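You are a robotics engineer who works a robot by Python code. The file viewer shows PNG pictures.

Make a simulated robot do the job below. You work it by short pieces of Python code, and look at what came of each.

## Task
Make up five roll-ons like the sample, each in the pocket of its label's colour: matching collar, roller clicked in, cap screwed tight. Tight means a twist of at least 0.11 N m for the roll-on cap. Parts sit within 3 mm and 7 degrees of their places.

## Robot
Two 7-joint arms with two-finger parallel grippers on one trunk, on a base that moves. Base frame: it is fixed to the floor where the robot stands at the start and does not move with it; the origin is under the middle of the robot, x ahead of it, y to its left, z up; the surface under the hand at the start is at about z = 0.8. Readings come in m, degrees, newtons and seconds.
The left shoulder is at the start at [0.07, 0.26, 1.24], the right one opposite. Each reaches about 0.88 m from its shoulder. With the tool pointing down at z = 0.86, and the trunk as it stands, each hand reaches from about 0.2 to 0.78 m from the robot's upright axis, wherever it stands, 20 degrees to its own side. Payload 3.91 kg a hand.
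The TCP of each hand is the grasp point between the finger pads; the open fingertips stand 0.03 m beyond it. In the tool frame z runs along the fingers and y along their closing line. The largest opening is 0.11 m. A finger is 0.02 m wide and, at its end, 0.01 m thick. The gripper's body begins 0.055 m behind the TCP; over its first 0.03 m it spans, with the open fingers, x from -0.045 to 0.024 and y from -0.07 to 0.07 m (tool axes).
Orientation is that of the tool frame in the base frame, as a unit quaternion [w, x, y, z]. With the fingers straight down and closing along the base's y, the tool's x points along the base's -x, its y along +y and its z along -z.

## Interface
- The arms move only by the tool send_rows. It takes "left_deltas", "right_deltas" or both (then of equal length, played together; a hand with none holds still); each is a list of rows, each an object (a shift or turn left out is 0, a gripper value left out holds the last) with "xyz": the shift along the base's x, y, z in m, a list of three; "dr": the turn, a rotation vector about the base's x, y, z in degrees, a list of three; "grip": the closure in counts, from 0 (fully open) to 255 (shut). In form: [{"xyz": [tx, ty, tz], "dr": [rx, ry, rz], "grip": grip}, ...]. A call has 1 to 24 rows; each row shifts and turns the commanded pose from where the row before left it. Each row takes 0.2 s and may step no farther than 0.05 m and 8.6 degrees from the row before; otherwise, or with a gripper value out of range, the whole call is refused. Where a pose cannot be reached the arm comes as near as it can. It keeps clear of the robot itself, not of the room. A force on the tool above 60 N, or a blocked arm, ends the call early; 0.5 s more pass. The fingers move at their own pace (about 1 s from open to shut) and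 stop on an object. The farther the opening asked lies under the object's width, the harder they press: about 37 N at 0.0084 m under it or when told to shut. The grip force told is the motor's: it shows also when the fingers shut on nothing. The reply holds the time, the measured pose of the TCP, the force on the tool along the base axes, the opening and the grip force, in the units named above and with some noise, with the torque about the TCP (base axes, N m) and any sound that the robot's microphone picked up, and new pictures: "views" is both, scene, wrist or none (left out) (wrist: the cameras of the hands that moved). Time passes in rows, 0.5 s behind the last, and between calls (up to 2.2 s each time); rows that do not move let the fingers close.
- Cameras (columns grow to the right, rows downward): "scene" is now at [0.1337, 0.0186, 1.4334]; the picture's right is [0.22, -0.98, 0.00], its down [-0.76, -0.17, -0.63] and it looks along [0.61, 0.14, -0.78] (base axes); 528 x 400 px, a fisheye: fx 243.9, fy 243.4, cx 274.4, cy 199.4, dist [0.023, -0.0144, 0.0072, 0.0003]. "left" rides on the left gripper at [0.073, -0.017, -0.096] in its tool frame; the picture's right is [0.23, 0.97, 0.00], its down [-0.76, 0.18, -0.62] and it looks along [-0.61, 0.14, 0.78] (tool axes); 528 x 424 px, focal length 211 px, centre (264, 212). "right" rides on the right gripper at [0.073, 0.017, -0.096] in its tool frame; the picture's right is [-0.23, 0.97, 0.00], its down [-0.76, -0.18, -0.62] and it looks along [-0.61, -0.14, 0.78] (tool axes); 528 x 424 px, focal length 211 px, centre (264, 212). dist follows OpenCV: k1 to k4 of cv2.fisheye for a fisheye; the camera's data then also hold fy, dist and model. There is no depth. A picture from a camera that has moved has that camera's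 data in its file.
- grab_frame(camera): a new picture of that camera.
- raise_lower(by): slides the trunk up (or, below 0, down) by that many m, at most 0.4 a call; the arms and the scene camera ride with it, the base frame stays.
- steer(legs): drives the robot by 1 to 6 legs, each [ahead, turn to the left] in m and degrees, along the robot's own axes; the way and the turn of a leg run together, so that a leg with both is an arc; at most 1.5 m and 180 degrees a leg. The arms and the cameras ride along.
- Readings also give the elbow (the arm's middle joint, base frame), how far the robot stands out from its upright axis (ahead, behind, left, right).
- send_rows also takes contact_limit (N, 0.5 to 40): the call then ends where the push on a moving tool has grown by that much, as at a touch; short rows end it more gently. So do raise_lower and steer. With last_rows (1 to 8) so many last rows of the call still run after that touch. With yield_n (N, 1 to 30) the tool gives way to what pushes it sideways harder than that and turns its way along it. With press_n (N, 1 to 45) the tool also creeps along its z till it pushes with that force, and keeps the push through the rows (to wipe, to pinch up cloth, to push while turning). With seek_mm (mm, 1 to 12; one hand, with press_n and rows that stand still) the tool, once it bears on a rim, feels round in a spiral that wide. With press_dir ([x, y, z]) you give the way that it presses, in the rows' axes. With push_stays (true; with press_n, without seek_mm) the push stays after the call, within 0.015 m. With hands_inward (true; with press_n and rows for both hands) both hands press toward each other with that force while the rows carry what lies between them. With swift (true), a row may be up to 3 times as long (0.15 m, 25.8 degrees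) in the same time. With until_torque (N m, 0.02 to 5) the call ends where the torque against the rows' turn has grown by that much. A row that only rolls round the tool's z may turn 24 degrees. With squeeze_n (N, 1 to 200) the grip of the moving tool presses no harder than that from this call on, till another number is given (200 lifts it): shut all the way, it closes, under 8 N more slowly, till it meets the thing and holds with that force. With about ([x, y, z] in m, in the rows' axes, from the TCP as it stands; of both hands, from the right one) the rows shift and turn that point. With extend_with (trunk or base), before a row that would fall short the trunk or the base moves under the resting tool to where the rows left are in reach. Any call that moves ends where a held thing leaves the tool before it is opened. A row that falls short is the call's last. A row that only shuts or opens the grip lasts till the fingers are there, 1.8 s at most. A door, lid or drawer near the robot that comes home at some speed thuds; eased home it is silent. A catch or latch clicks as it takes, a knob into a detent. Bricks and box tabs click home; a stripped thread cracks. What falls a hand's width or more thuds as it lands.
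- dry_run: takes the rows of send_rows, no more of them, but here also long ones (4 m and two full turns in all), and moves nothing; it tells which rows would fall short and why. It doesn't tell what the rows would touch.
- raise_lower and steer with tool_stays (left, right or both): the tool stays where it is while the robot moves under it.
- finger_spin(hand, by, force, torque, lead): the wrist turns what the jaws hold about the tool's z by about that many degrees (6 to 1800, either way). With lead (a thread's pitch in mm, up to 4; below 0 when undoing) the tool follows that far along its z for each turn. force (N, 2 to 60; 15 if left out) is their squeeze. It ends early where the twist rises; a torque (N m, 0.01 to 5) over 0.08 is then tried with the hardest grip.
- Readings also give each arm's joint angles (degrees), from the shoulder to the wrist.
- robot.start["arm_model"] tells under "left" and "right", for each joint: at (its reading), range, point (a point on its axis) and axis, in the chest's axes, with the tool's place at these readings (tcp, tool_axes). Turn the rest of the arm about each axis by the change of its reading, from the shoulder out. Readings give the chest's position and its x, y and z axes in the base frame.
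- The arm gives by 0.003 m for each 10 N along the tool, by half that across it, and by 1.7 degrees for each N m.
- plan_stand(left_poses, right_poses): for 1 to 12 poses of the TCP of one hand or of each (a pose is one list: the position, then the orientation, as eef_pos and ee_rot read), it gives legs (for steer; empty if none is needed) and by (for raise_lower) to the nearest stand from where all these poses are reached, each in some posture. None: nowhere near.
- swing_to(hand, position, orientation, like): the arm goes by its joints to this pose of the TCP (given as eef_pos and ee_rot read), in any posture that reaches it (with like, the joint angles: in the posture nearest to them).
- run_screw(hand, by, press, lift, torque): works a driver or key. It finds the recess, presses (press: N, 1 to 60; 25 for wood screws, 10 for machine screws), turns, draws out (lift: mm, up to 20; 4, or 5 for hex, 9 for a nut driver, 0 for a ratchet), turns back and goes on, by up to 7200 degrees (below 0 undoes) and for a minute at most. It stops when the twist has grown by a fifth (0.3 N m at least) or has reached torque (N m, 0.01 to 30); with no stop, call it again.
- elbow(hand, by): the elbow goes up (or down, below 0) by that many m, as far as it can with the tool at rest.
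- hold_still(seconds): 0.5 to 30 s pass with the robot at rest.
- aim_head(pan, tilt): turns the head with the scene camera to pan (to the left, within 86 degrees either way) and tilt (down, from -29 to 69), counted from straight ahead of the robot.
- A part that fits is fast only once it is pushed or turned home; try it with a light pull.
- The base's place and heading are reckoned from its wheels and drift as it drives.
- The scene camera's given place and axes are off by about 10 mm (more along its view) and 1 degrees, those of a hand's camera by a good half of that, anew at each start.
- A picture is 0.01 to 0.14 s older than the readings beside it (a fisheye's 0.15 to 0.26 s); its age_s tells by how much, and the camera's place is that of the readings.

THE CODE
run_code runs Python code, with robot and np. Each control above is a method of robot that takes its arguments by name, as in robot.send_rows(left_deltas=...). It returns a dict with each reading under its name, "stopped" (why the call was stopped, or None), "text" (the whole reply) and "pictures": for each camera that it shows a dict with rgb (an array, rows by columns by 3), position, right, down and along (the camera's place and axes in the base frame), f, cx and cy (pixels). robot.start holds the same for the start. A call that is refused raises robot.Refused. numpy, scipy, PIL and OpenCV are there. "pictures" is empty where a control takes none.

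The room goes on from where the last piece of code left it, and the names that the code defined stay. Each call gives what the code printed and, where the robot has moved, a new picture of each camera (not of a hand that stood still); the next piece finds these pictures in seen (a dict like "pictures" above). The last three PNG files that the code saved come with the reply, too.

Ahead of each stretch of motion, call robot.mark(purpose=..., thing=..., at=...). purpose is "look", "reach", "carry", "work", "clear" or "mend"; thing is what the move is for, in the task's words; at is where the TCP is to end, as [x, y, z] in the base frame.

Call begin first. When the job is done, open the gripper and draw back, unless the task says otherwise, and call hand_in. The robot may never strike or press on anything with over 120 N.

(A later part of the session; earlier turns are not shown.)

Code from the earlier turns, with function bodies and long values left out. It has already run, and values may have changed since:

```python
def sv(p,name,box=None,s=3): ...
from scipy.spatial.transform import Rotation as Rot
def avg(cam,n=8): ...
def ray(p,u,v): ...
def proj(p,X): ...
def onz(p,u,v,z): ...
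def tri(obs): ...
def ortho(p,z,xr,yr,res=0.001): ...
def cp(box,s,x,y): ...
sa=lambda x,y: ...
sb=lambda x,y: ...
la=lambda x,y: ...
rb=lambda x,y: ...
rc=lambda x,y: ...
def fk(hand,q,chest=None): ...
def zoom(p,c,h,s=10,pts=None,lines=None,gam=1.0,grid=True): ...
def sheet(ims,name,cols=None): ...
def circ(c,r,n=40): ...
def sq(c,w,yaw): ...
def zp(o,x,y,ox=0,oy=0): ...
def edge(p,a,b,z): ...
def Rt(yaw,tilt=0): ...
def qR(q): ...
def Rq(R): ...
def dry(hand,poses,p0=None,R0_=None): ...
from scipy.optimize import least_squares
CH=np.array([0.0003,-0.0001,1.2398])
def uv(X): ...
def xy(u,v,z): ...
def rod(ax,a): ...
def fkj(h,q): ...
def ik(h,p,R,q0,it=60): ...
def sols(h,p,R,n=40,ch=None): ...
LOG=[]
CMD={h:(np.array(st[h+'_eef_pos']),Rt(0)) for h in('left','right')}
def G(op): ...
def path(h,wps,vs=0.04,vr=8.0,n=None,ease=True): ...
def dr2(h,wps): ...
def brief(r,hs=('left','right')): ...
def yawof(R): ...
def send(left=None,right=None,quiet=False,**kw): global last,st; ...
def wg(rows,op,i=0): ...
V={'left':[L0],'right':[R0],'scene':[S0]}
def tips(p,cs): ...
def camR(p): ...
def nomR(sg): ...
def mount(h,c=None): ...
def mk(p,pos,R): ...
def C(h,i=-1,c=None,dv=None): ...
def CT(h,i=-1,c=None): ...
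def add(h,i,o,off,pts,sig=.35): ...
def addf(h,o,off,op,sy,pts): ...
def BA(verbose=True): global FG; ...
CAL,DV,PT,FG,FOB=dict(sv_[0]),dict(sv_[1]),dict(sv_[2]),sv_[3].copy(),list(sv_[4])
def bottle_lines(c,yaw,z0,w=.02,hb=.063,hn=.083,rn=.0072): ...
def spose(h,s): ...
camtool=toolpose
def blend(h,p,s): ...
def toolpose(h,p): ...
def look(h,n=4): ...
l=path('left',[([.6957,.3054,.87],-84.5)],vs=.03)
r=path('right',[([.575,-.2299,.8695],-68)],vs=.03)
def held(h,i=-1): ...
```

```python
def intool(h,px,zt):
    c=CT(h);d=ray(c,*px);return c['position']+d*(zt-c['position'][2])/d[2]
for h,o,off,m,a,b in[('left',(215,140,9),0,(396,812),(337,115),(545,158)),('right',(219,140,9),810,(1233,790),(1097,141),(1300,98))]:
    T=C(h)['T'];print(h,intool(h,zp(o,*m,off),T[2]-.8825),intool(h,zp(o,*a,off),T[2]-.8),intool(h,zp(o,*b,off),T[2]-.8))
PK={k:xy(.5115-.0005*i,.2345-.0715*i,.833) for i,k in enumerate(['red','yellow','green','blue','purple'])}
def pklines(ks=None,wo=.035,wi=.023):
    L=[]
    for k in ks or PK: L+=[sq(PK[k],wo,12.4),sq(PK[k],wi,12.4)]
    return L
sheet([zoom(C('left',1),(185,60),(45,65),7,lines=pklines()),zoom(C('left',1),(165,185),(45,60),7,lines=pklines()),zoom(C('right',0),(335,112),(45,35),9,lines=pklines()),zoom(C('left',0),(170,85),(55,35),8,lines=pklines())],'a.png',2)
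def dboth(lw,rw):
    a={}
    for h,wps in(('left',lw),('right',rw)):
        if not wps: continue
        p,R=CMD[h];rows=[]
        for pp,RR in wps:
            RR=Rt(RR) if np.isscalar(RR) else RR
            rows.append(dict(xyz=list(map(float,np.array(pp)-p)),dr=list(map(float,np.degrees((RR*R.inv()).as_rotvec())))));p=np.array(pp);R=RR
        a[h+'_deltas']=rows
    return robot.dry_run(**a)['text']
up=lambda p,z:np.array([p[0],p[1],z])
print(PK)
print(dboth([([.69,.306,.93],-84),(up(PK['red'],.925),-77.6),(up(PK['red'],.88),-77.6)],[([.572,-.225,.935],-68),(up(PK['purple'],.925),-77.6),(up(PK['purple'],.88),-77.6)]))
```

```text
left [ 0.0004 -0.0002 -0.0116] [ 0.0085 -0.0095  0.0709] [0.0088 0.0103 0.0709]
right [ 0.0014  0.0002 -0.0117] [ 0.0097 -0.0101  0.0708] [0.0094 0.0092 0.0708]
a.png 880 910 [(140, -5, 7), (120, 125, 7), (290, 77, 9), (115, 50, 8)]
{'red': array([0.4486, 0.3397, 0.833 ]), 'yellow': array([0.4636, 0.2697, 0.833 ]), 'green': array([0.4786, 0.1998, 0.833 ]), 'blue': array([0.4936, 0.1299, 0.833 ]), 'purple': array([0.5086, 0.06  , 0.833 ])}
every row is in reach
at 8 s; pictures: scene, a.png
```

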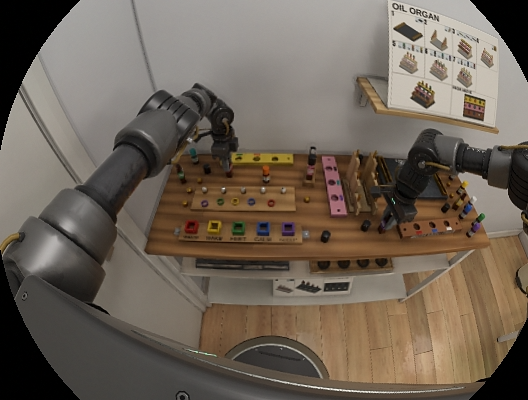

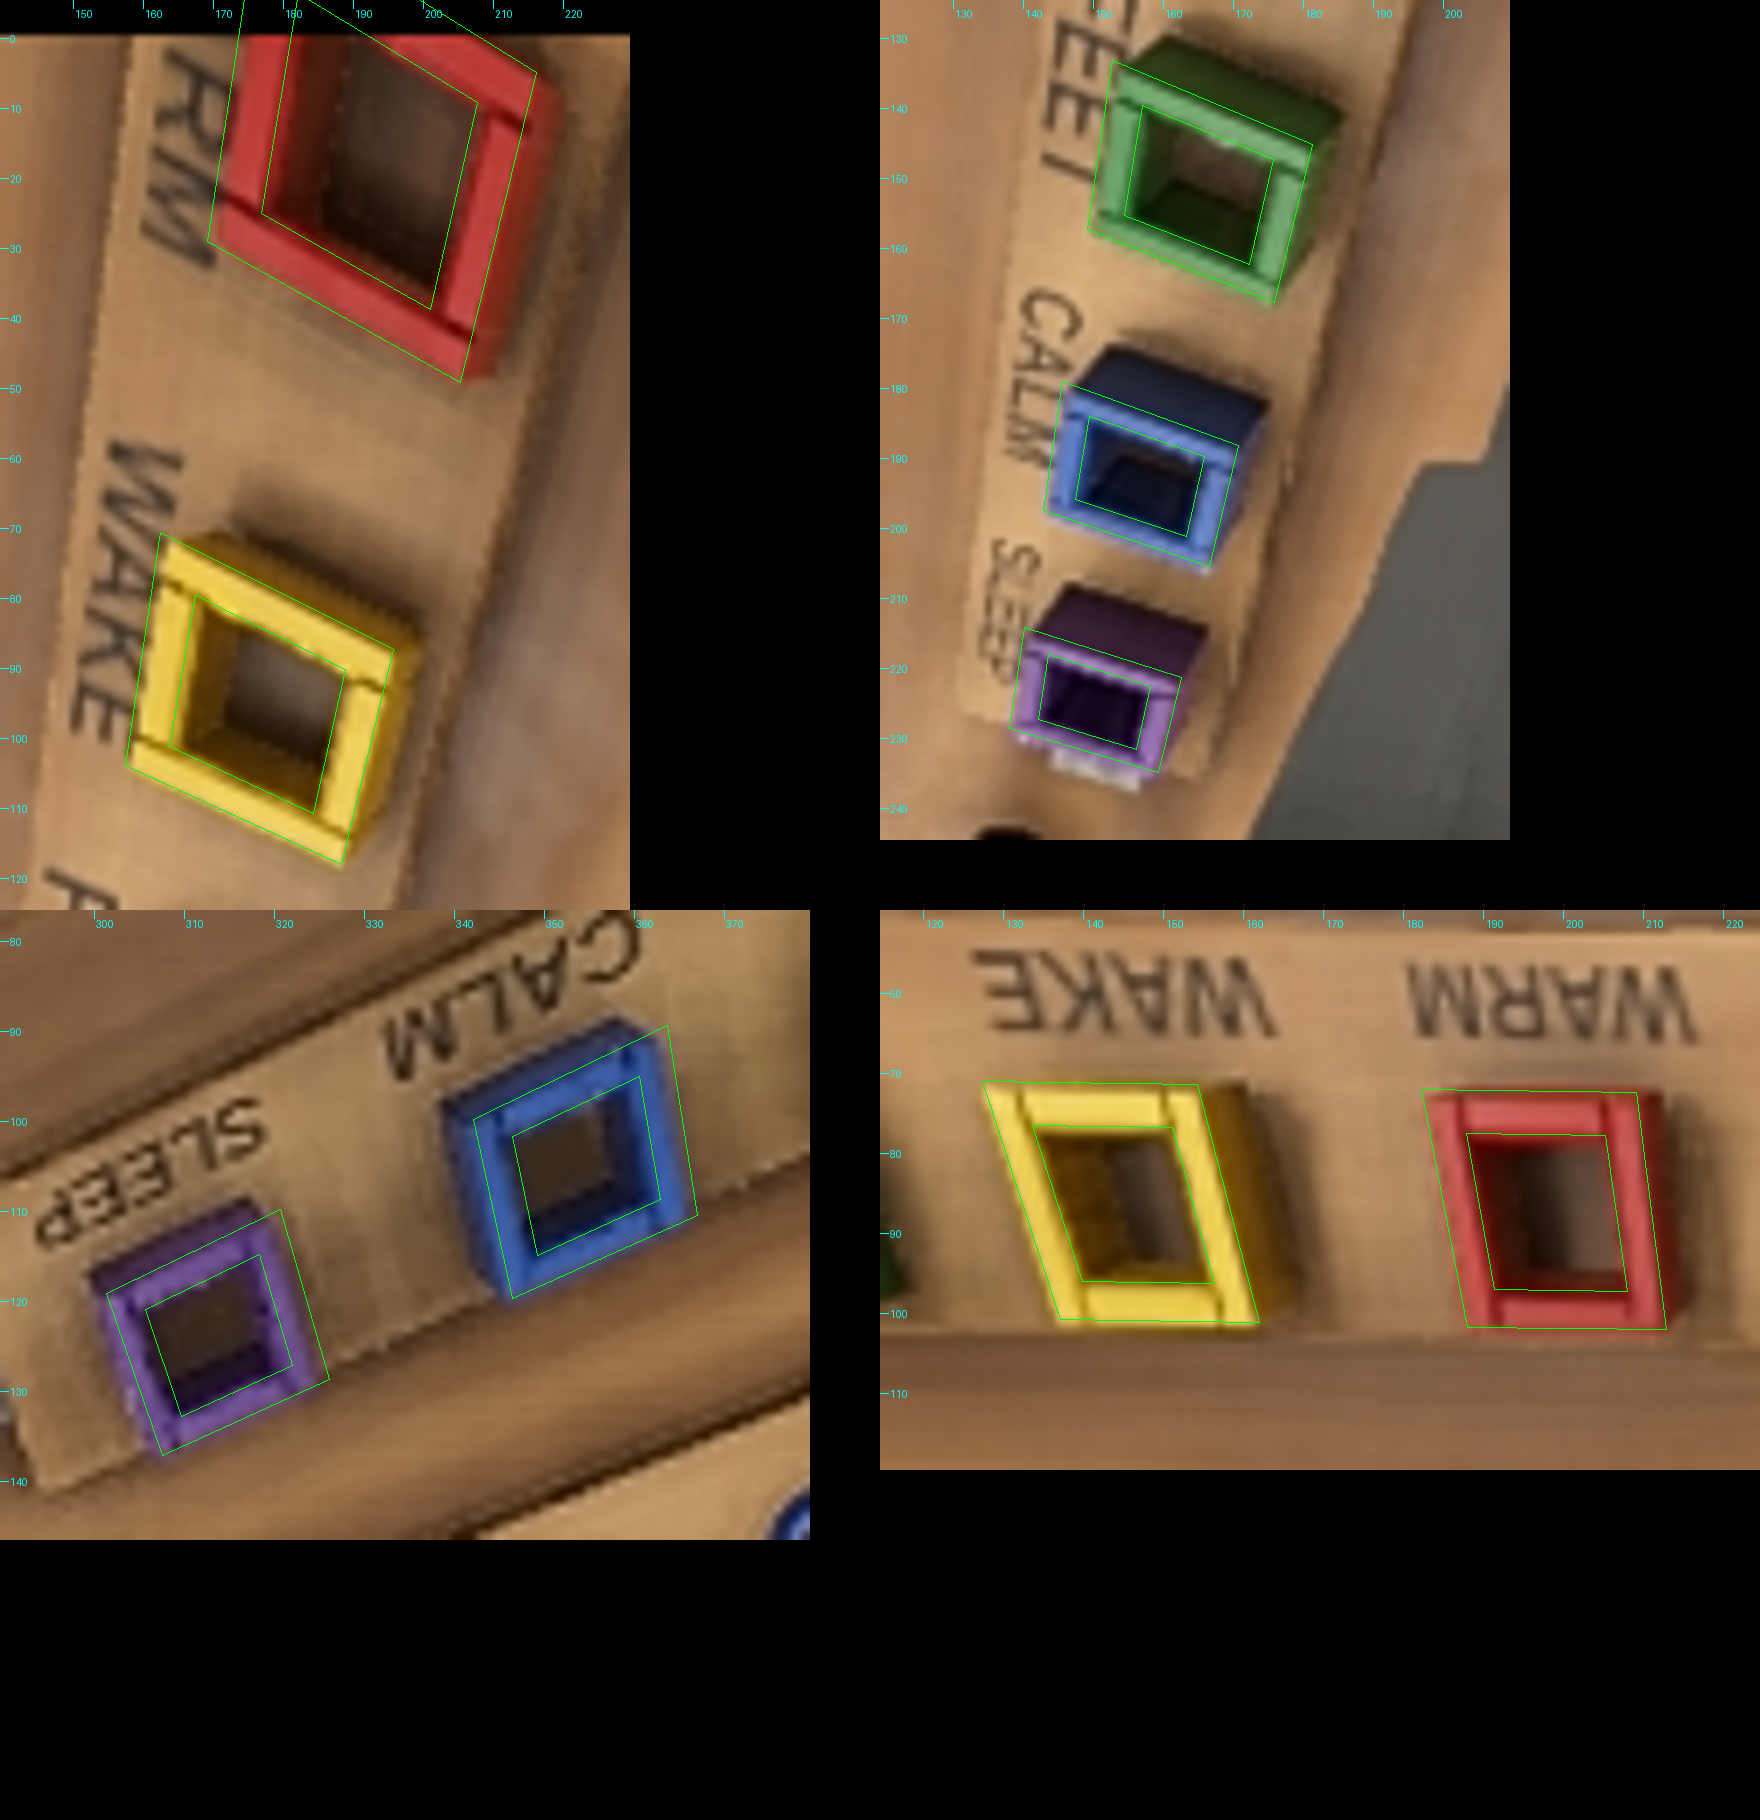

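```python
PK['red']=xy(.5122,.2345,.833);PK['purple']=xy(.5098,-.0525,.833);PK['blue']=xy(.5103,.0192,.833)
robot.mark(purpose='carry',thing='red bottle and purple bottle to their pockets',at=[.449,.340,.88])
l=path('left',[([.692,.306,.915],-84),([.66,.31,.935],-83),([.48,.335,.935],-78),(up(PK['red'],.915),-77.6)])
r=path('right',[([.574,-.228,.92],-68),([.567,-.20,.94],-69),([.515,.03,.935],-77),(up(PK['purple']+[0,-.0005,0],.915),-77.6)])
send(l,r)
look('left');look('right')
sheet([zoom(C('left'),(260,165),(45,55),10,gam=.7,lines=pklines(['red'])),zoom(C('right'),(264,165),(45,55),10,gam=.7,lines=pklines(['purple']))],'a.png')
```

```text
t=10.1 stopped=None
 left: p=[0.4486, 0.3398, 0.9144] yaw=-77.4 F=[-0.1, -0.1, 1.1] T=[-0.04, -0.01, 0.03] op=0.0202 gf=20.6 q=[100.5, -23.2, 120.5, 116.4, 62.2, -2.6, 102.5]
 right: p=[0.5087, 0.0593, 0.9176] yaw=-77.5 F=[-1.0, -0.5, -1.1] T=[-0.02, -0.01, -0.01] op=0.0199 gf=21.3 q=[94.5, -11.9, -111.9, 72.9, -69.0, 10.9, -106.5]
 left joints allow a turn about the tool's z of: [270.0, -70.0]
 right joints allow a turn about the tool's z of: [280.0, -90.0]
left view 4 T [0.4491 0.3406 0.9141] cmd [0.4493 0.3398 0.915 ] yaw -77.5 [0.0012 0.0007]
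right view 4 T [0.51   0.0593 0.9173] cmd [0.5091 0.0586 0.915 ] yaw -77.5 [-0.0016  0.0052]
a.png 900 1100 [(215, 110, 10), (219, 110, 10)]
at 10 s; pictures: scene, right, left, a.png
```

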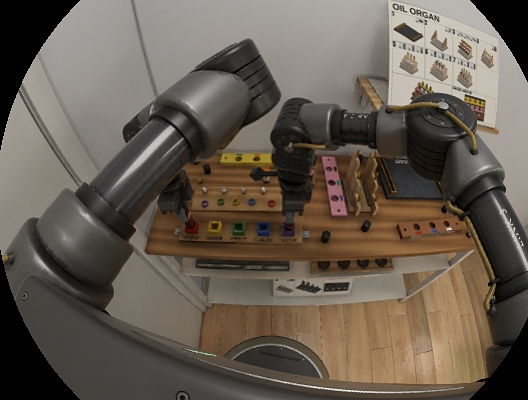

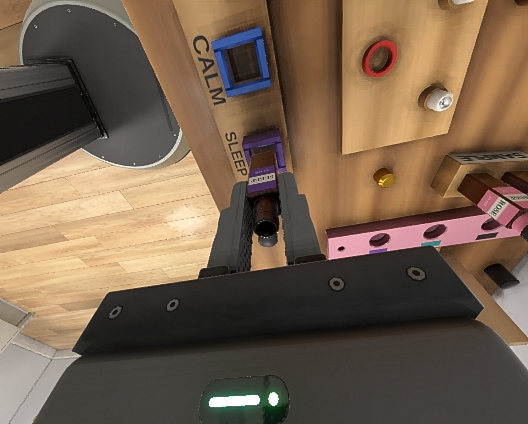

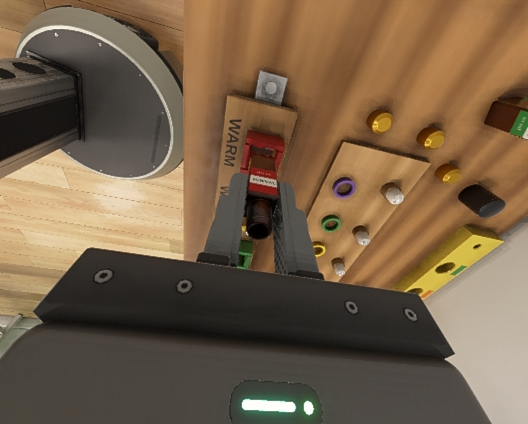

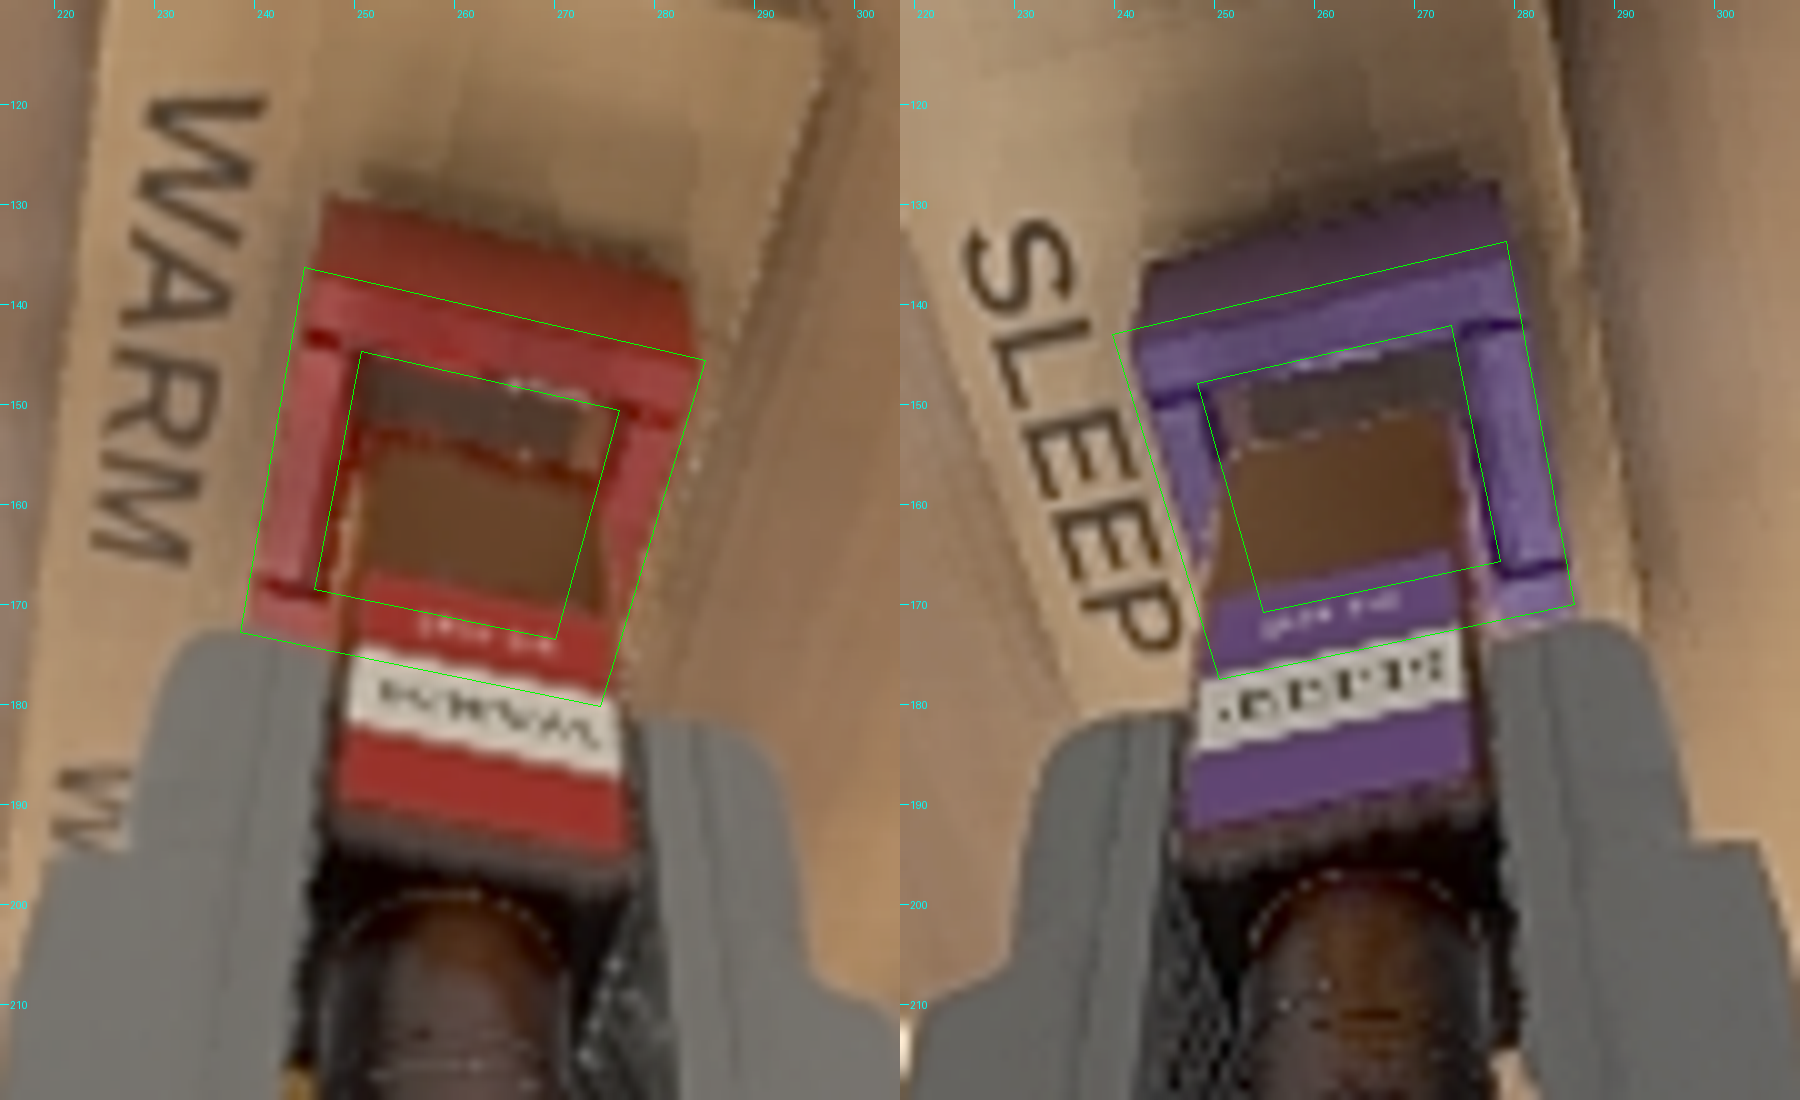

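```python
o=(215,110,10);c=C('left');A,B,D=[onz(c,*zp(o,*q),.833) for q in[(308,273),(702,360),(243,632)]]
print(uv(A),uv(B),uv(D));pc=(B+D)/2;bb=c['T']+c['R']@[-.0012,.0004,.0709];print('left pocket',pc,'bottle',bb,pc-bb)
dl=pc-bb
o=(219,110,10);c=C('right');A,B,D=[onz(c,*zp(o,*q,900),.833) for q in[(1128,343),(1508,255),(1577,620)]]
print(uv(A),uv(B),uv(D));pc2=(A+D)/2;bb=c['T']+c['R']@[-.0005,-.0004,.0708];print('right pocket',pc2,'bottle',bb,pc2-bb)
dr_=pc2-bb
sheet([zoom(C('right'),(243,65),(45,45),9,lines=pklines(['blue'])),zoom(C('right'),(400,80),(60,50),8),zoom(C('left'),(370,195),(65,60),7),zoom(C('right'),(390,235),(70,40),6)],'a.png',2)
```

```text
[0.4951 0.2516] [0.5294 0.2519] [0.4949 0.2171]
left pocket [0.4493 0.3398 0.833 ] bottle [0.4498 0.3396 0.8432] [-0.0005  0.0002 -0.0102]
[ 0.4934 -0.036 ] [ 0.5272 -0.0362] [ 0.5273 -0.0717]
right pocket [0.5099 0.0579 0.833 ] bottle [0.5096 0.0591 0.8465] [ 0.0003 -0.0012 -0.0135]
a.png 960 840 [(198, 20, 9), (340, 30, 8), (305, 135, 7), (320, 195, 6)]
at 10 s; pictures: a.png
```

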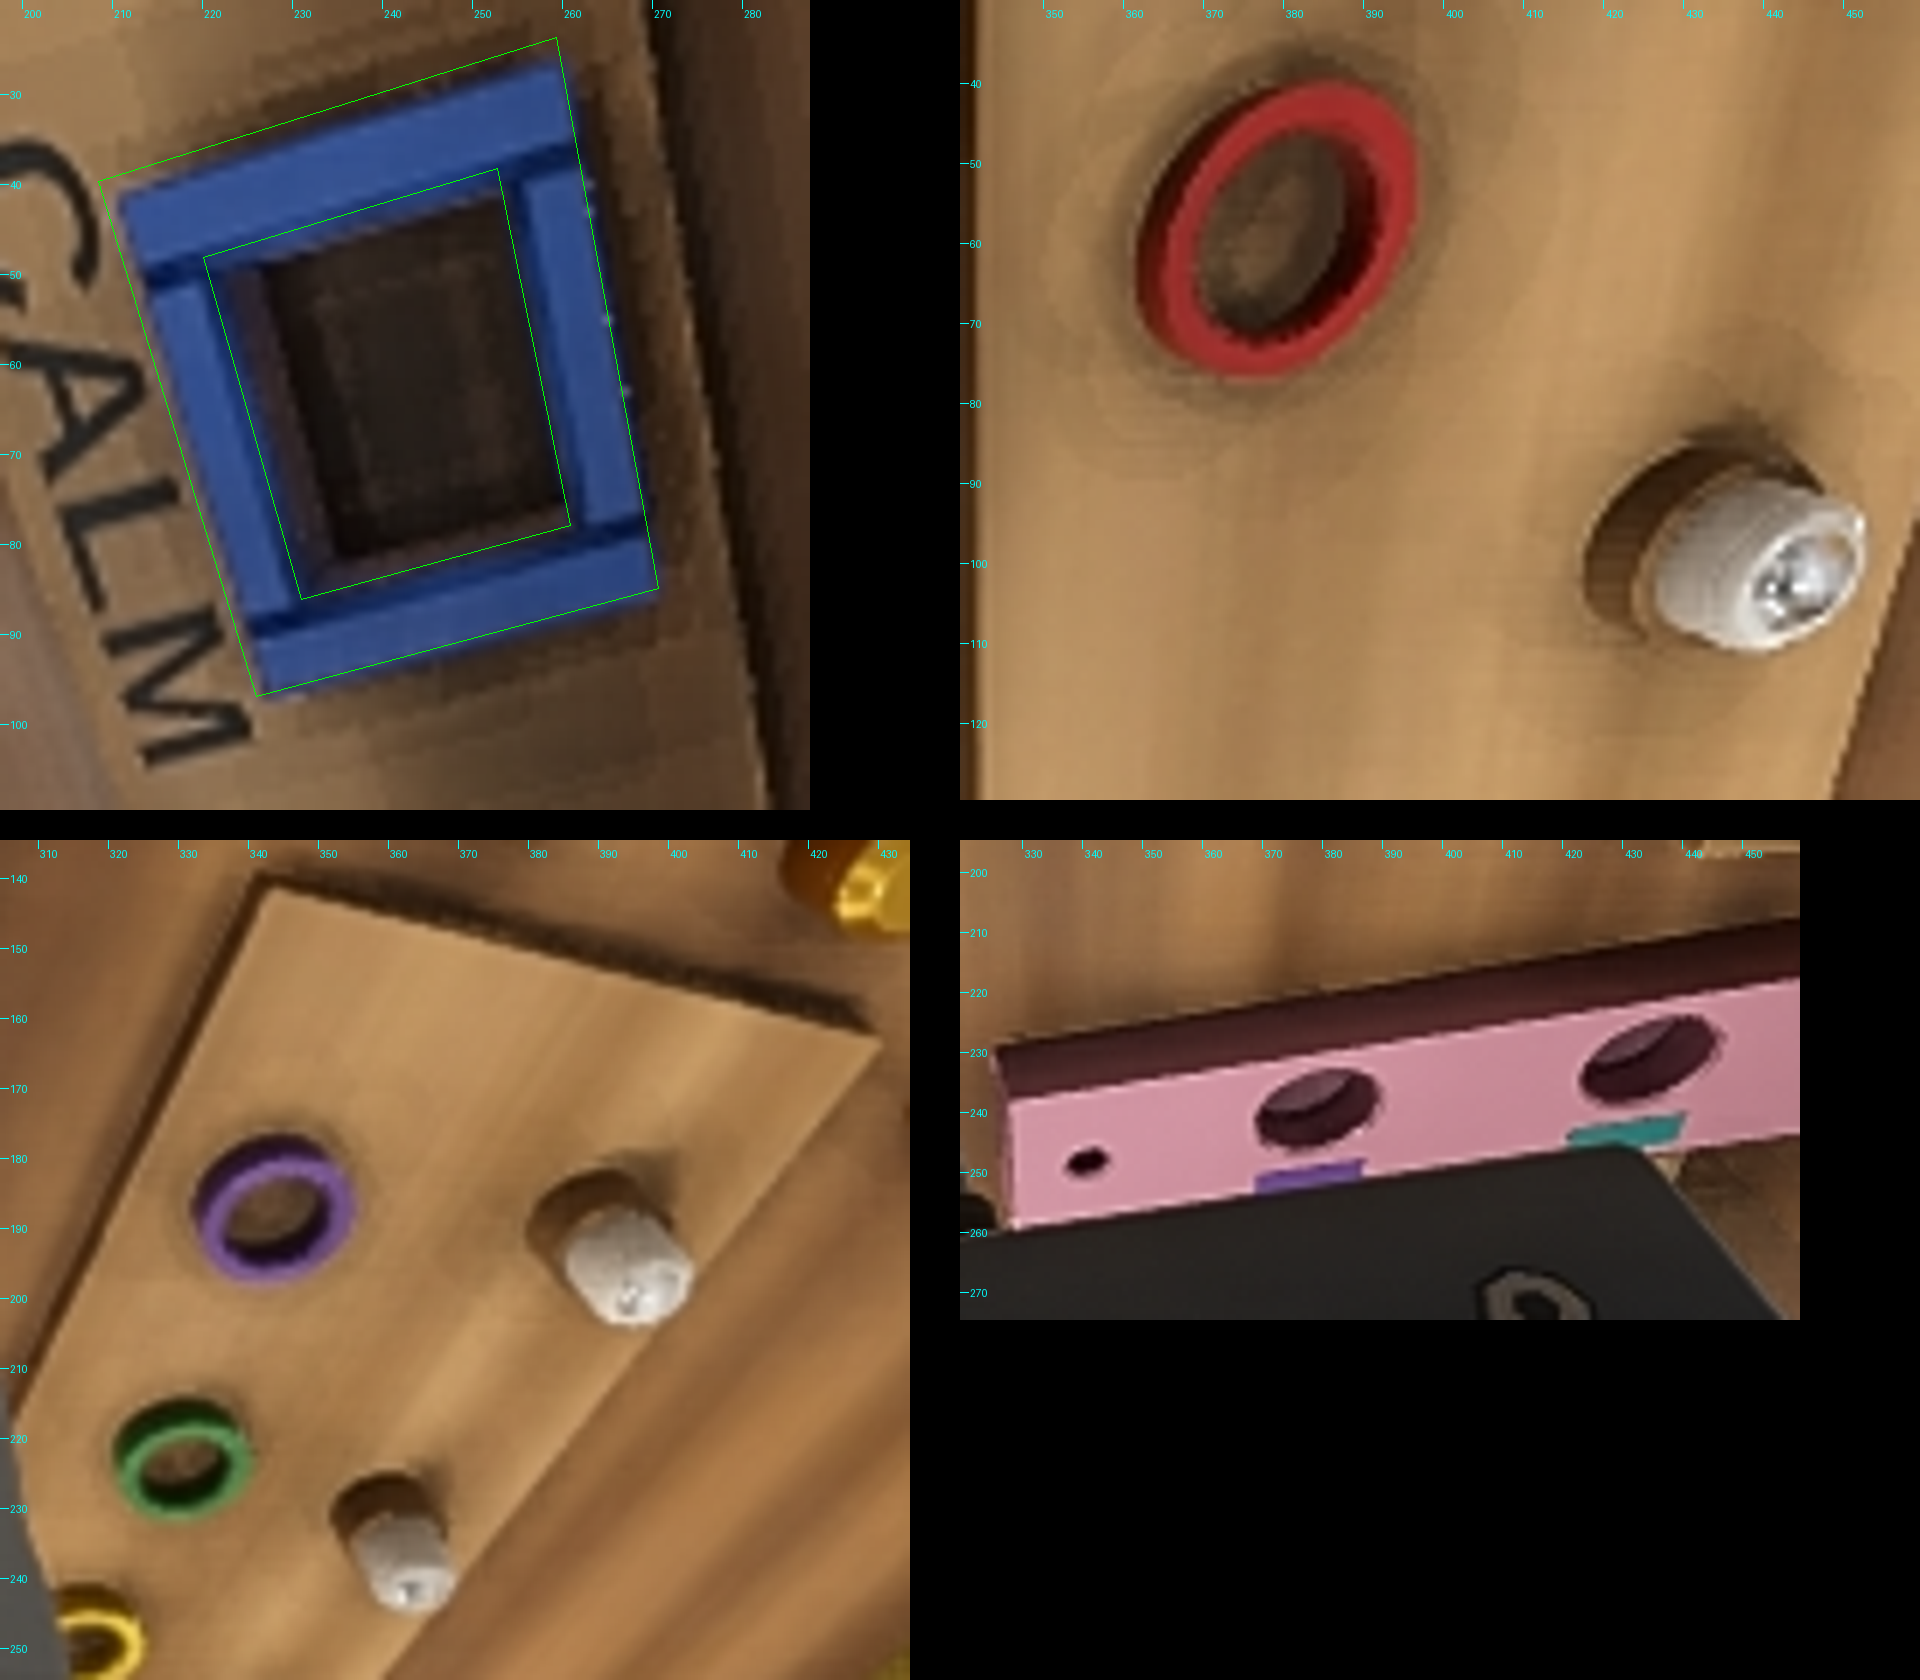

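```python
def rows_d(ds): return [dict(xyz=[float(c) for c in d]) for d in ds]
l=rows_d([[dl[0],dl[1],-.005]]+[[0,0,-.005]]*6+[[0,0,-.002]]*2)
r=rows_d([[dr_[0],dr_[1],-.007]]+[[0,0,-.0052]]*6+[[0,0,-.002]]*2)
send(l,r,contact_limit=4)
look('left');look('right')
sheet([zoom(C('left'),(260,185),(45,55),8,gam=.7,lines=pklines(['red'])),zoom(C('right'),(264,185),(45,55),8,gam=.7,lines=pklines(['purple']))],'a.png')
```

```text
t=12.4 stopped=stopped in row 8 (right hand): the force on the tool changed by as much as was asked; the commanded pose now lies on the row's line, as far along as the tool got
 left: p=[0.4488, 0.3395, 0.8831] yaw=-77.7 F=[0.6, 1.4, -1.1] T=[0.12, -0.01, -0.01] op=0.0202 gf=21.6 q=[96.7, -23.0, 121.7, 113.9, 60.6, -5.7, 104.7]
 right: p=[0.51, 0.0581, 0.883] yaw=-77.6 F=[-0.3, 1.5, 0.4] T=[0.09, 0.02, -0.01] op=0.0199 gf=21.6 q=[90.9, -12.4, -114.4, 70.3, -66.7, 9.2, -108.0]
 left joints allow a turn about the tool's z of: [270.0, -70.0]
 right joints allow a turn about the tool's z of: [290.0, -80.0]
 stopped in row 8 (right hand): the force on the tool changed by as much as was asked; the commanded pose now lies on the row's line, as far along as the tool got
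left view 5 T [0.4477 0.3403 0.8834] cmd [0.4488 0.3395 0.8831] yaw -77.6 [0.002  0.0033]
right view 5 T [0.5092 0.0578 0.8828] cmd [0.51   0.0581 0.883 ] yaw -77.6 [-0.0046  0.0044]
a.png 720 880 [(215, 130, 8), (219, 130, 8)]
at 12 s; pictures: scene, right, left, a.png
```

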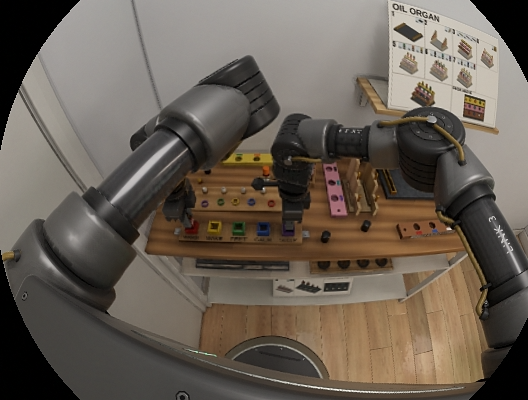

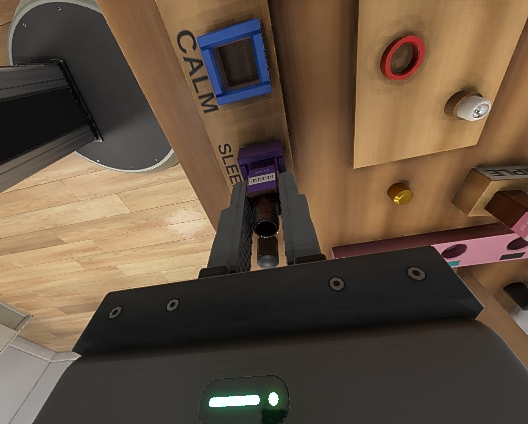

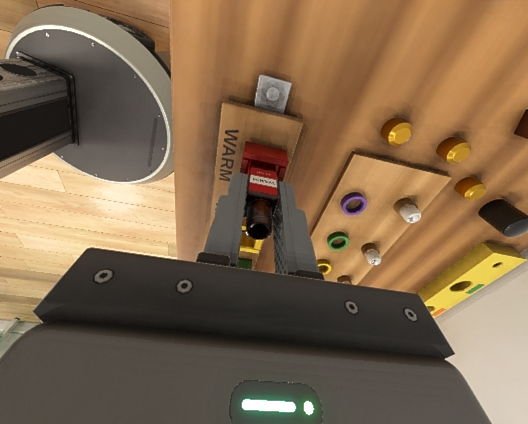

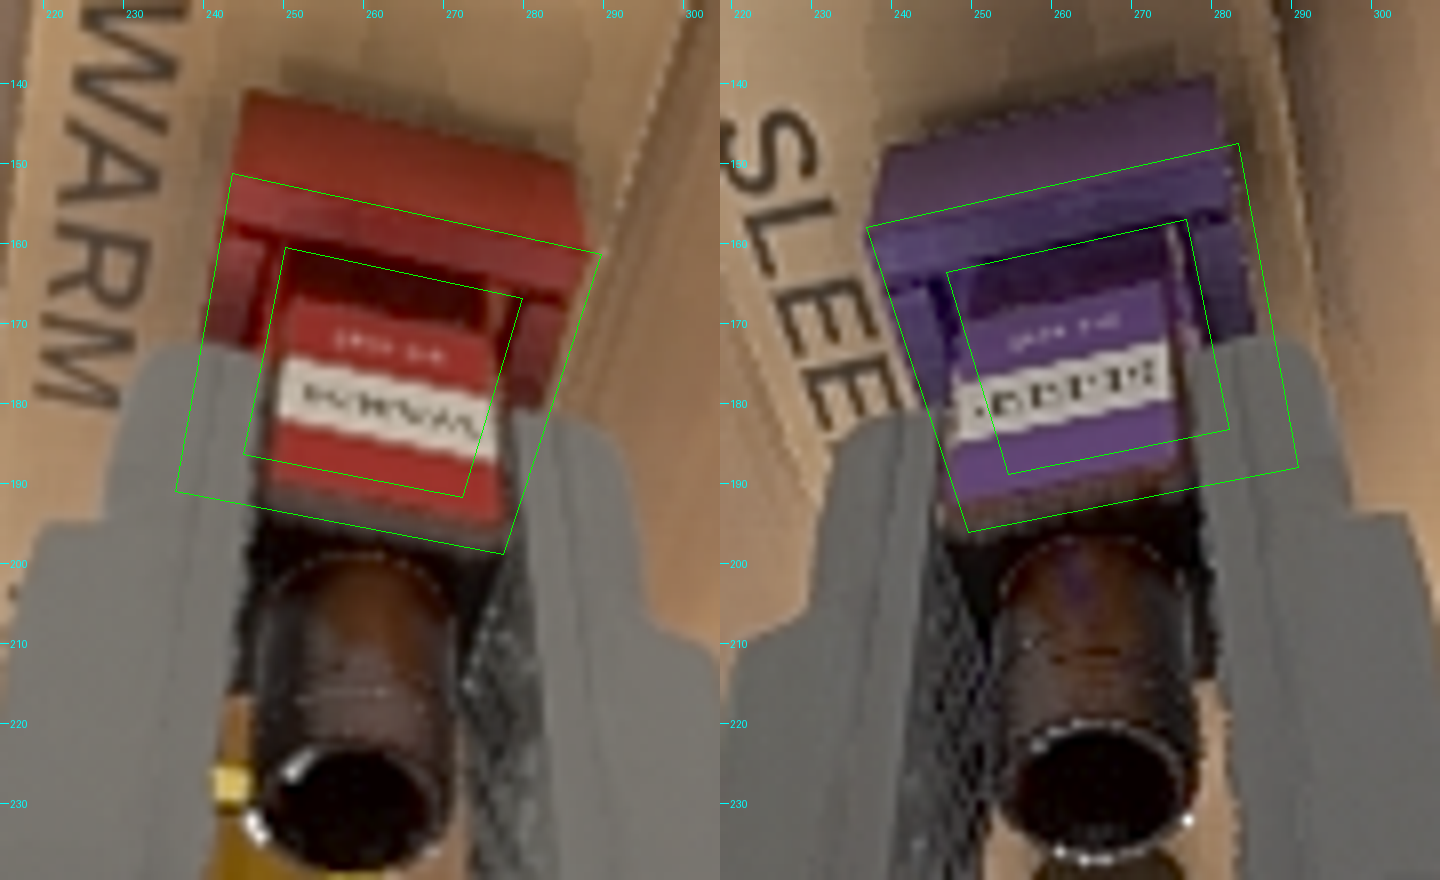

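```python
d=[[0,.0004,-.0015]]+[[0,0,-.0015]]*4
send(rows_d(d),rows_d(d),contact_limit=5)
```

```text
t=13.5 stopped=stopped in row 3 (right hand): the force on the tool changed by as much as was asked; the commanded pose now lies on the row's line, as far along as the tool got
 left: p=[0.4487, 0.3397, 0.8828] yaw=-77.7 F=[-0.5, 0.6, 0.7] T=[0.0, 0.01, -0.01] op=0.0202 gf=20.9 q=[96.6, -22.8, 121.6, 113.8, 60.8, -5.7, 104.5]
 right: p=[0.5099, 0.0582, 0.883] yaw=-77.6 F=[-0.6, 0.7, -0.1] T=[0.08, 0.0, -0.02] op=0.0199 gf=21.2 q=[91.0, -12.6, -114.4, 70.2, -66.8, 9.2, -107.9]
 left joints allow a turn about the tool's z of: [270.0, -70.0]
 right joints allow a turn about the tool's z of: [290.0, -80.0]
 stopped in row 3 (right hand): the force on the tool changed by as much as was asked; the commanded pose now lies on the row's line, as far along as the tool got
at 14 s; pictures: scene
```

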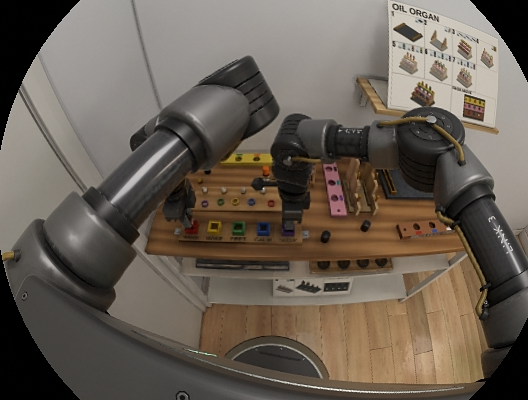

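```python
from scipy.ndimage import map_coordinates,gaussian_filter
def hull_pts(c,prof,x,y,n=48):
    """support points of the silhouette of a body of revolution; prof=[(r,z),..]"""
    P_=np.concatenate([proj(c,circ([x,y,z],r,90)) for r,z in prof]);t=np.linspace(0,2*np.pi,n,endpoint=False)
    N=np.stack([np.cos(t),np.sin(t)],1);k=(P_@N.T).argmax(0);return P_[k],N
def edges(c,Q,N,w=2.5):
    im=(c['rgb']/255.)**.8;s=np.arange(-w-.5,w+.51,.25);X=Q[:,None]+N[:,None]*s[None,:,None]
    I=np.stack([map_coordinates(im[...,k],[X[...,1],X[...,0]],order=3,mode='nearest') for k in range(3)],-1)
    g=np.linalg.norm(I[:,4:]-I[:,:-4],axis=-1);ss=s[2:-2];g2=g*np.exp(-.5*(ss/(w*1.2))**2);k=g2.argmax(1)
    out=[]
    for i,j in enumerate(k):
        a,b=max(0,j-3),min(len(ss),j+4);ww=np.clip(g[i,a:b]-.7*g[i,j],0,None);out.append((ww@ss[a:b])/ww.sum())
    return Q+N*np.array(out)[:,None],g[np.arange(len(k)),k]
def fitrev(views,proff,x0,sig,it=4,w=2.5,sel=None):
    """x=[x,y,extra..]; proff(x)->profile"""
    x=np.array(x0,float);x0=x.copy();sig=np.array(sig,float)
    for k in range(it):
        E=[]
        for c in views:
            Q,N=hull_pts(c,proff(x),x[0],x[1]);e,g=edges(c,Q,N,w if k<2 else 1.5);m=(g>.04)
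            if sel: m&=sel(c,Q,N)
            E.append((e,N,m))
        def f(x):
            return np.concatenate([(((hull_pts(c,proff(x),x[0],x[1])[0]-e)*N).sum(1))[m]/.5 for c,(e,N,m) in zip(views,E)]+[(x-x0)/sig])
        s=least_squares(f,x,x_scale=1e-3,loss='cauchy',diff_step=None);x=s.x
    return x,np.median(np.abs(s.fun[:-len(x)]))*.5
def revlines(x,y,prof): return [circ([x,y,z],r) for r,z in prof]
cp_=lambda x:[(x[2],x[3]),(x[2],x[4])]
COL={}
for k,vs in dict(purple=[('left',0),('left',1),('left',2),('left',3),('left',4),('left',5)],green=[('left',1),('left',2),('left',3),('left',4),('left',5),('right',0)],red=[('left',0),('left',2),('right',4),('right',5)],blue=[('left',0),('left',1),('left',2),('left',3),('right',0)],yellow=[('left',0),('left',1),('left',2),('left',3),('right',0)]).items():
    p0=PT.get('c'+k,onz(C('right',4),379.5,58.3,.8123))
    x,e=fitrev([C(*v) for v in vs],cp_,[p0[0],p0[1],.011,.809,.815],[.003]*5);print(k,x,e);COL[k]=x
    for v in vs: print('    ',v,(fitrev([C(*v)],cp_,x,[.003,.003,1e-5,1e-5,1e-5])[0][:2]-x[:2])*1e3)
sheet([zoom(C('left',3),(42,46),40,8,lines=revlines(*COL['purple'][:2],cp_(COL['purple']))),zoom(C('right',5),(402,58),40,8,lines=revlines(*COL['red'][:2],cp_(COL['red']))),
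zoom(C('left',3),(125,42),40,8),zoom(C('right',5),(468,106),40,8),zoom(C('left',3),(160,190),(40,55),6),zoom(C('left',5),(390,235),40,8)],'a.png',3)
```

```text
purple [0.5474 0.3413 0.0098 0.8069 0.8143] 0.5713582863164863
     ('left', 0) [ 0.2927 -1.1738]
     ('left', 1) [2.1994 0.4332]
     ('left', 2) [-0.6251 -0.6215]
     ('left', 3) [0.0455 0.1274]
     ('left', 4) [ 0.2533 -0.226 ]
     ('left', 5) [-0.7734 -0.0024]
green [0.568  0.2909 0.0089 0.8034 0.8141] 0.3309824129282799
     ('left', 1) [ 0.1976 -0.066 ]
     ('left', 2) [0.0326 0.0935]
     ('left', 3) [-0.2052  0.1772]
     ('left', 4) [ 0.032  -0.1586]
     ('left', 5) [-0.9676 -0.1984]
     ('right', 0) [0.1207 0.0306]
red [0.5995 0.1296 0.0115 0.8086 0.8124] 0.27579566134588757
     ('left', 0) [-0.2803  0.2725]
     ('left', 2) [-0.1473  0.0892]
     ('right', 4) [-0.1654  0.1064]
     ('right', 5) [ 1.0131 -0.2176]
blue [0.5901 0.1922 0.01   0.8055 0.8121] 0.3086380571456759
     ('left', 0) [1.1931 0.7273]
     ('left', 1) [-0.3541  0.0274]
     ('left', 2) [ 0.2265 -0.1725]
     ('left', 3) [ 0.8324 -1.0676]
     ('right', 0) [-0.2894 -0.102 ]
yellow [0.579  0.2435 0.0083 0.8103 0.8145] 0.2573683835132482
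     ('left', 0) [-0.2084  0.2181]
     ('left', 1) [-0.0956  0.0203]
     ('left', 2) [ 0.0934 -0.2155]
     ('left', 3) [ 0.0071 -0.2359]
     ('right', 0) [-0.4634  0.3416]
a.png 640 660 [(2, 6, 8), (362, 18, 8), (85, 2, 8), (428, 66, 8), (120, 135, 6), (350, 195, 8)]
at 14 s; pictures: a.png
```

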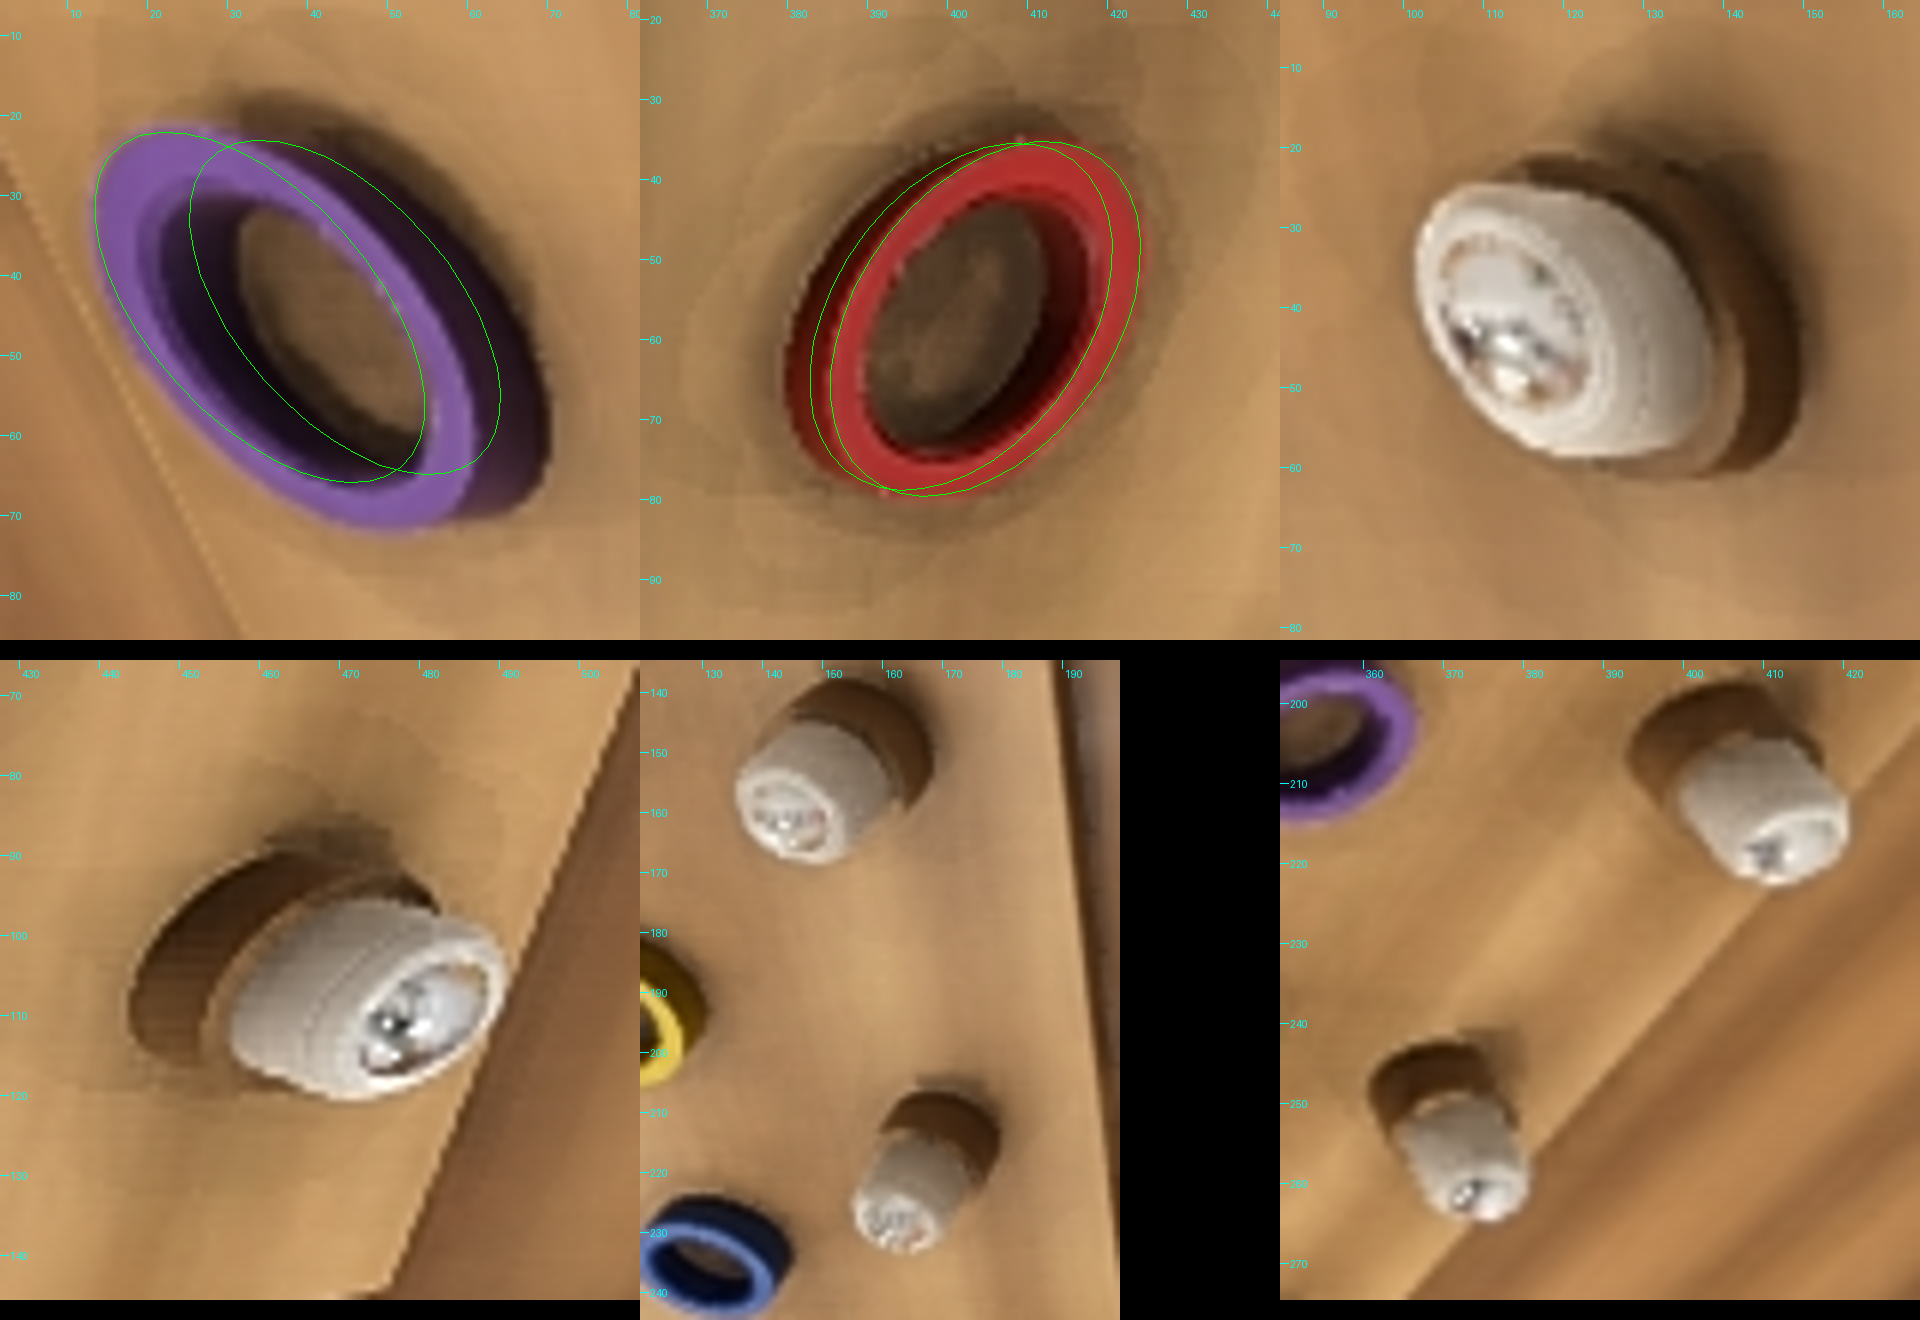

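```python
CV=dict(purple=[('left',0),('left',1),('left',2),('left',3),('left',4),('left',5)],green=[('left',1),('left',2),('left',3),('left',4),('left',5),('right',0)],red=[('left',0),('left',2),('right',4),('right',5)],blue=[('left',0),('left',1),('left',2),('left',3),('right',0)],yellow=[('left',0),('left',1),('left',2),('left',3),('right',0)])
for k,vs in CV.items():
    p0=PT.get('c'+k,onz(C('right',4),379.5,58.3,.8123))
    x,e=fitrev([C(*v) for v in vs],cp_,[p0[0],p0[1],.0125,.809,.8155],[.003]*5);print(k,x,e);COL[k]=x
    print('    ',[(v,np.round((fitrev([C(*v)],cp_,x,[.003,.003,1e-5,1e-5,1e-5])[0][:2]-x[:2])*1e3,1)) for v in vs])
# roller top centres
R1t=tri([(C('left',3),)+zp((85,2,8),1515,322,1280,0),(C('left',5),)+zp((350,195,8),1793,843,1280,660),(C('left',2),)+zp((70,10,7),620,222),(C('left',4),)+zp((305,135,7),648,1288,0,840)]);print(R1t)
R2t=tri([(C('left',3),)+zp((120,135,6),791,816,640,660),(C('left',5),)+zp((350,195,8),1482,1188,1280,660),(C('left',2),)+zp((110,95,7),1353,264,910),(C('left',4),)+zp((305,135,7),418,1584,0,840)]);print(R2t)
x,y,z=R1t[0];prof=[(.008,.808),(.008,.816),(.0068,.816),(.006,z)]
X5=onz(C('right',5),*zp((428,66,8),425,1017,0,660),z);print(X5)
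sheet([zoom(C('left',3),(42,46),40,8,lines=revlines(*COL['purple'][:2],cp_(COL['purple']))),zoom(C('right',5),(402,58),40,8,lines=revlines(*COL['red'][:2],cp_(COL['red']))),
zoom(C('left',3),(125,42),40,8,lines=revlines(x,y,prof)),zoom(C('right',5),(468,106),40,8,lines=revlines(*X5[:2],prof)),zoom(C('left',3),(152,155),26,12,lines=revlines(*R2t[0][:2],prof)),zoom(C('left',5),(405,212),26,12,lines=revlines(x,y,prof))],'a.png',3)
```

```text
purple [0.549  0.3403 0.0114 0.8069 0.8148] 0.26857022602835967
     [(('left', 0), array([ 0.4, -0.1])), (('left', 1), array([1.3, 0.1])), (('left', 2), array([-0.2, -0.2])), (('left', 3), array([0.1, 0.1])), (('left', 4), array([ 0.5, -0.1])), (('left', 5), array([-0.4,  0.1]))]
green [0.568  0.2911 0.0113 0.8069 0.8108] 0.34691951240590524
     [(('left', 1), array([-0.5,  0.2])), (('left', 2), array([0.1, 0. ])), (('left', 3), array([0.1, 0.1])), (('left', 4), array([ 0.5, -0.3])), (('left', 5), array([-0.4, -0.3])), (('right', 0), array([-0. ,  0.2]))]
red [0.5995 0.1296 0.0115 0.8086 0.8124] 0.284415778592593
     [(('left', 0), array([-0.3,  0.3])), (('left', 2), array([-0.2,  0.1])), (('right', 4), array([-0.2,  0.1])), (('right', 5), array([ 1. , -0.2]))]
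blue [0.5903 0.1925 0.0113 0.8076 0.8111] 0.23003259361193262
     [(('left', 0), array([ 0.4, -0.1])), (('left', 1), array([-0. ,  0.2])), (('left', 2), array([ 0. , -0.3])), (('left', 3), array([0.1, 0.1])), (('right', 0), array([-0.6, -0.2]))]
yellow [0.5791 0.2434 0.0083 0.8032 0.8145] 0.2341257348511935
     [(('left', 0), array([-0.2, -0.1])), (('left', 1), array([ 0.2, -0.4])), (('left', 2), array([0.1, 0.1])), (('left', 3), array([0. , 0.2])), (('right', 0), array([-0.3,  0.2]))]
(array([0.598 , 0.3594, 0.8279]), [array([-0.4,  0.4]), array([0. , 0.2]), array([ 0.6, -1.3]), array([-0.6,  0.3])])
(array([0.612 , 0.2946, 0.8272]), [array([ 0.4, -0.1]), array([0.2, 0.3]), array([-0. , -0.5]), array([-0.4,  0.2])])
[0.6533 0.1017 0.8279]
a.png 640 640 [(2, 6, 8), (362, 18, 8), (85, 2, 8), (428, 66, 8), (126, 129, 12), (379, 186, 12)]
at 14 s; pictures: a.png
```

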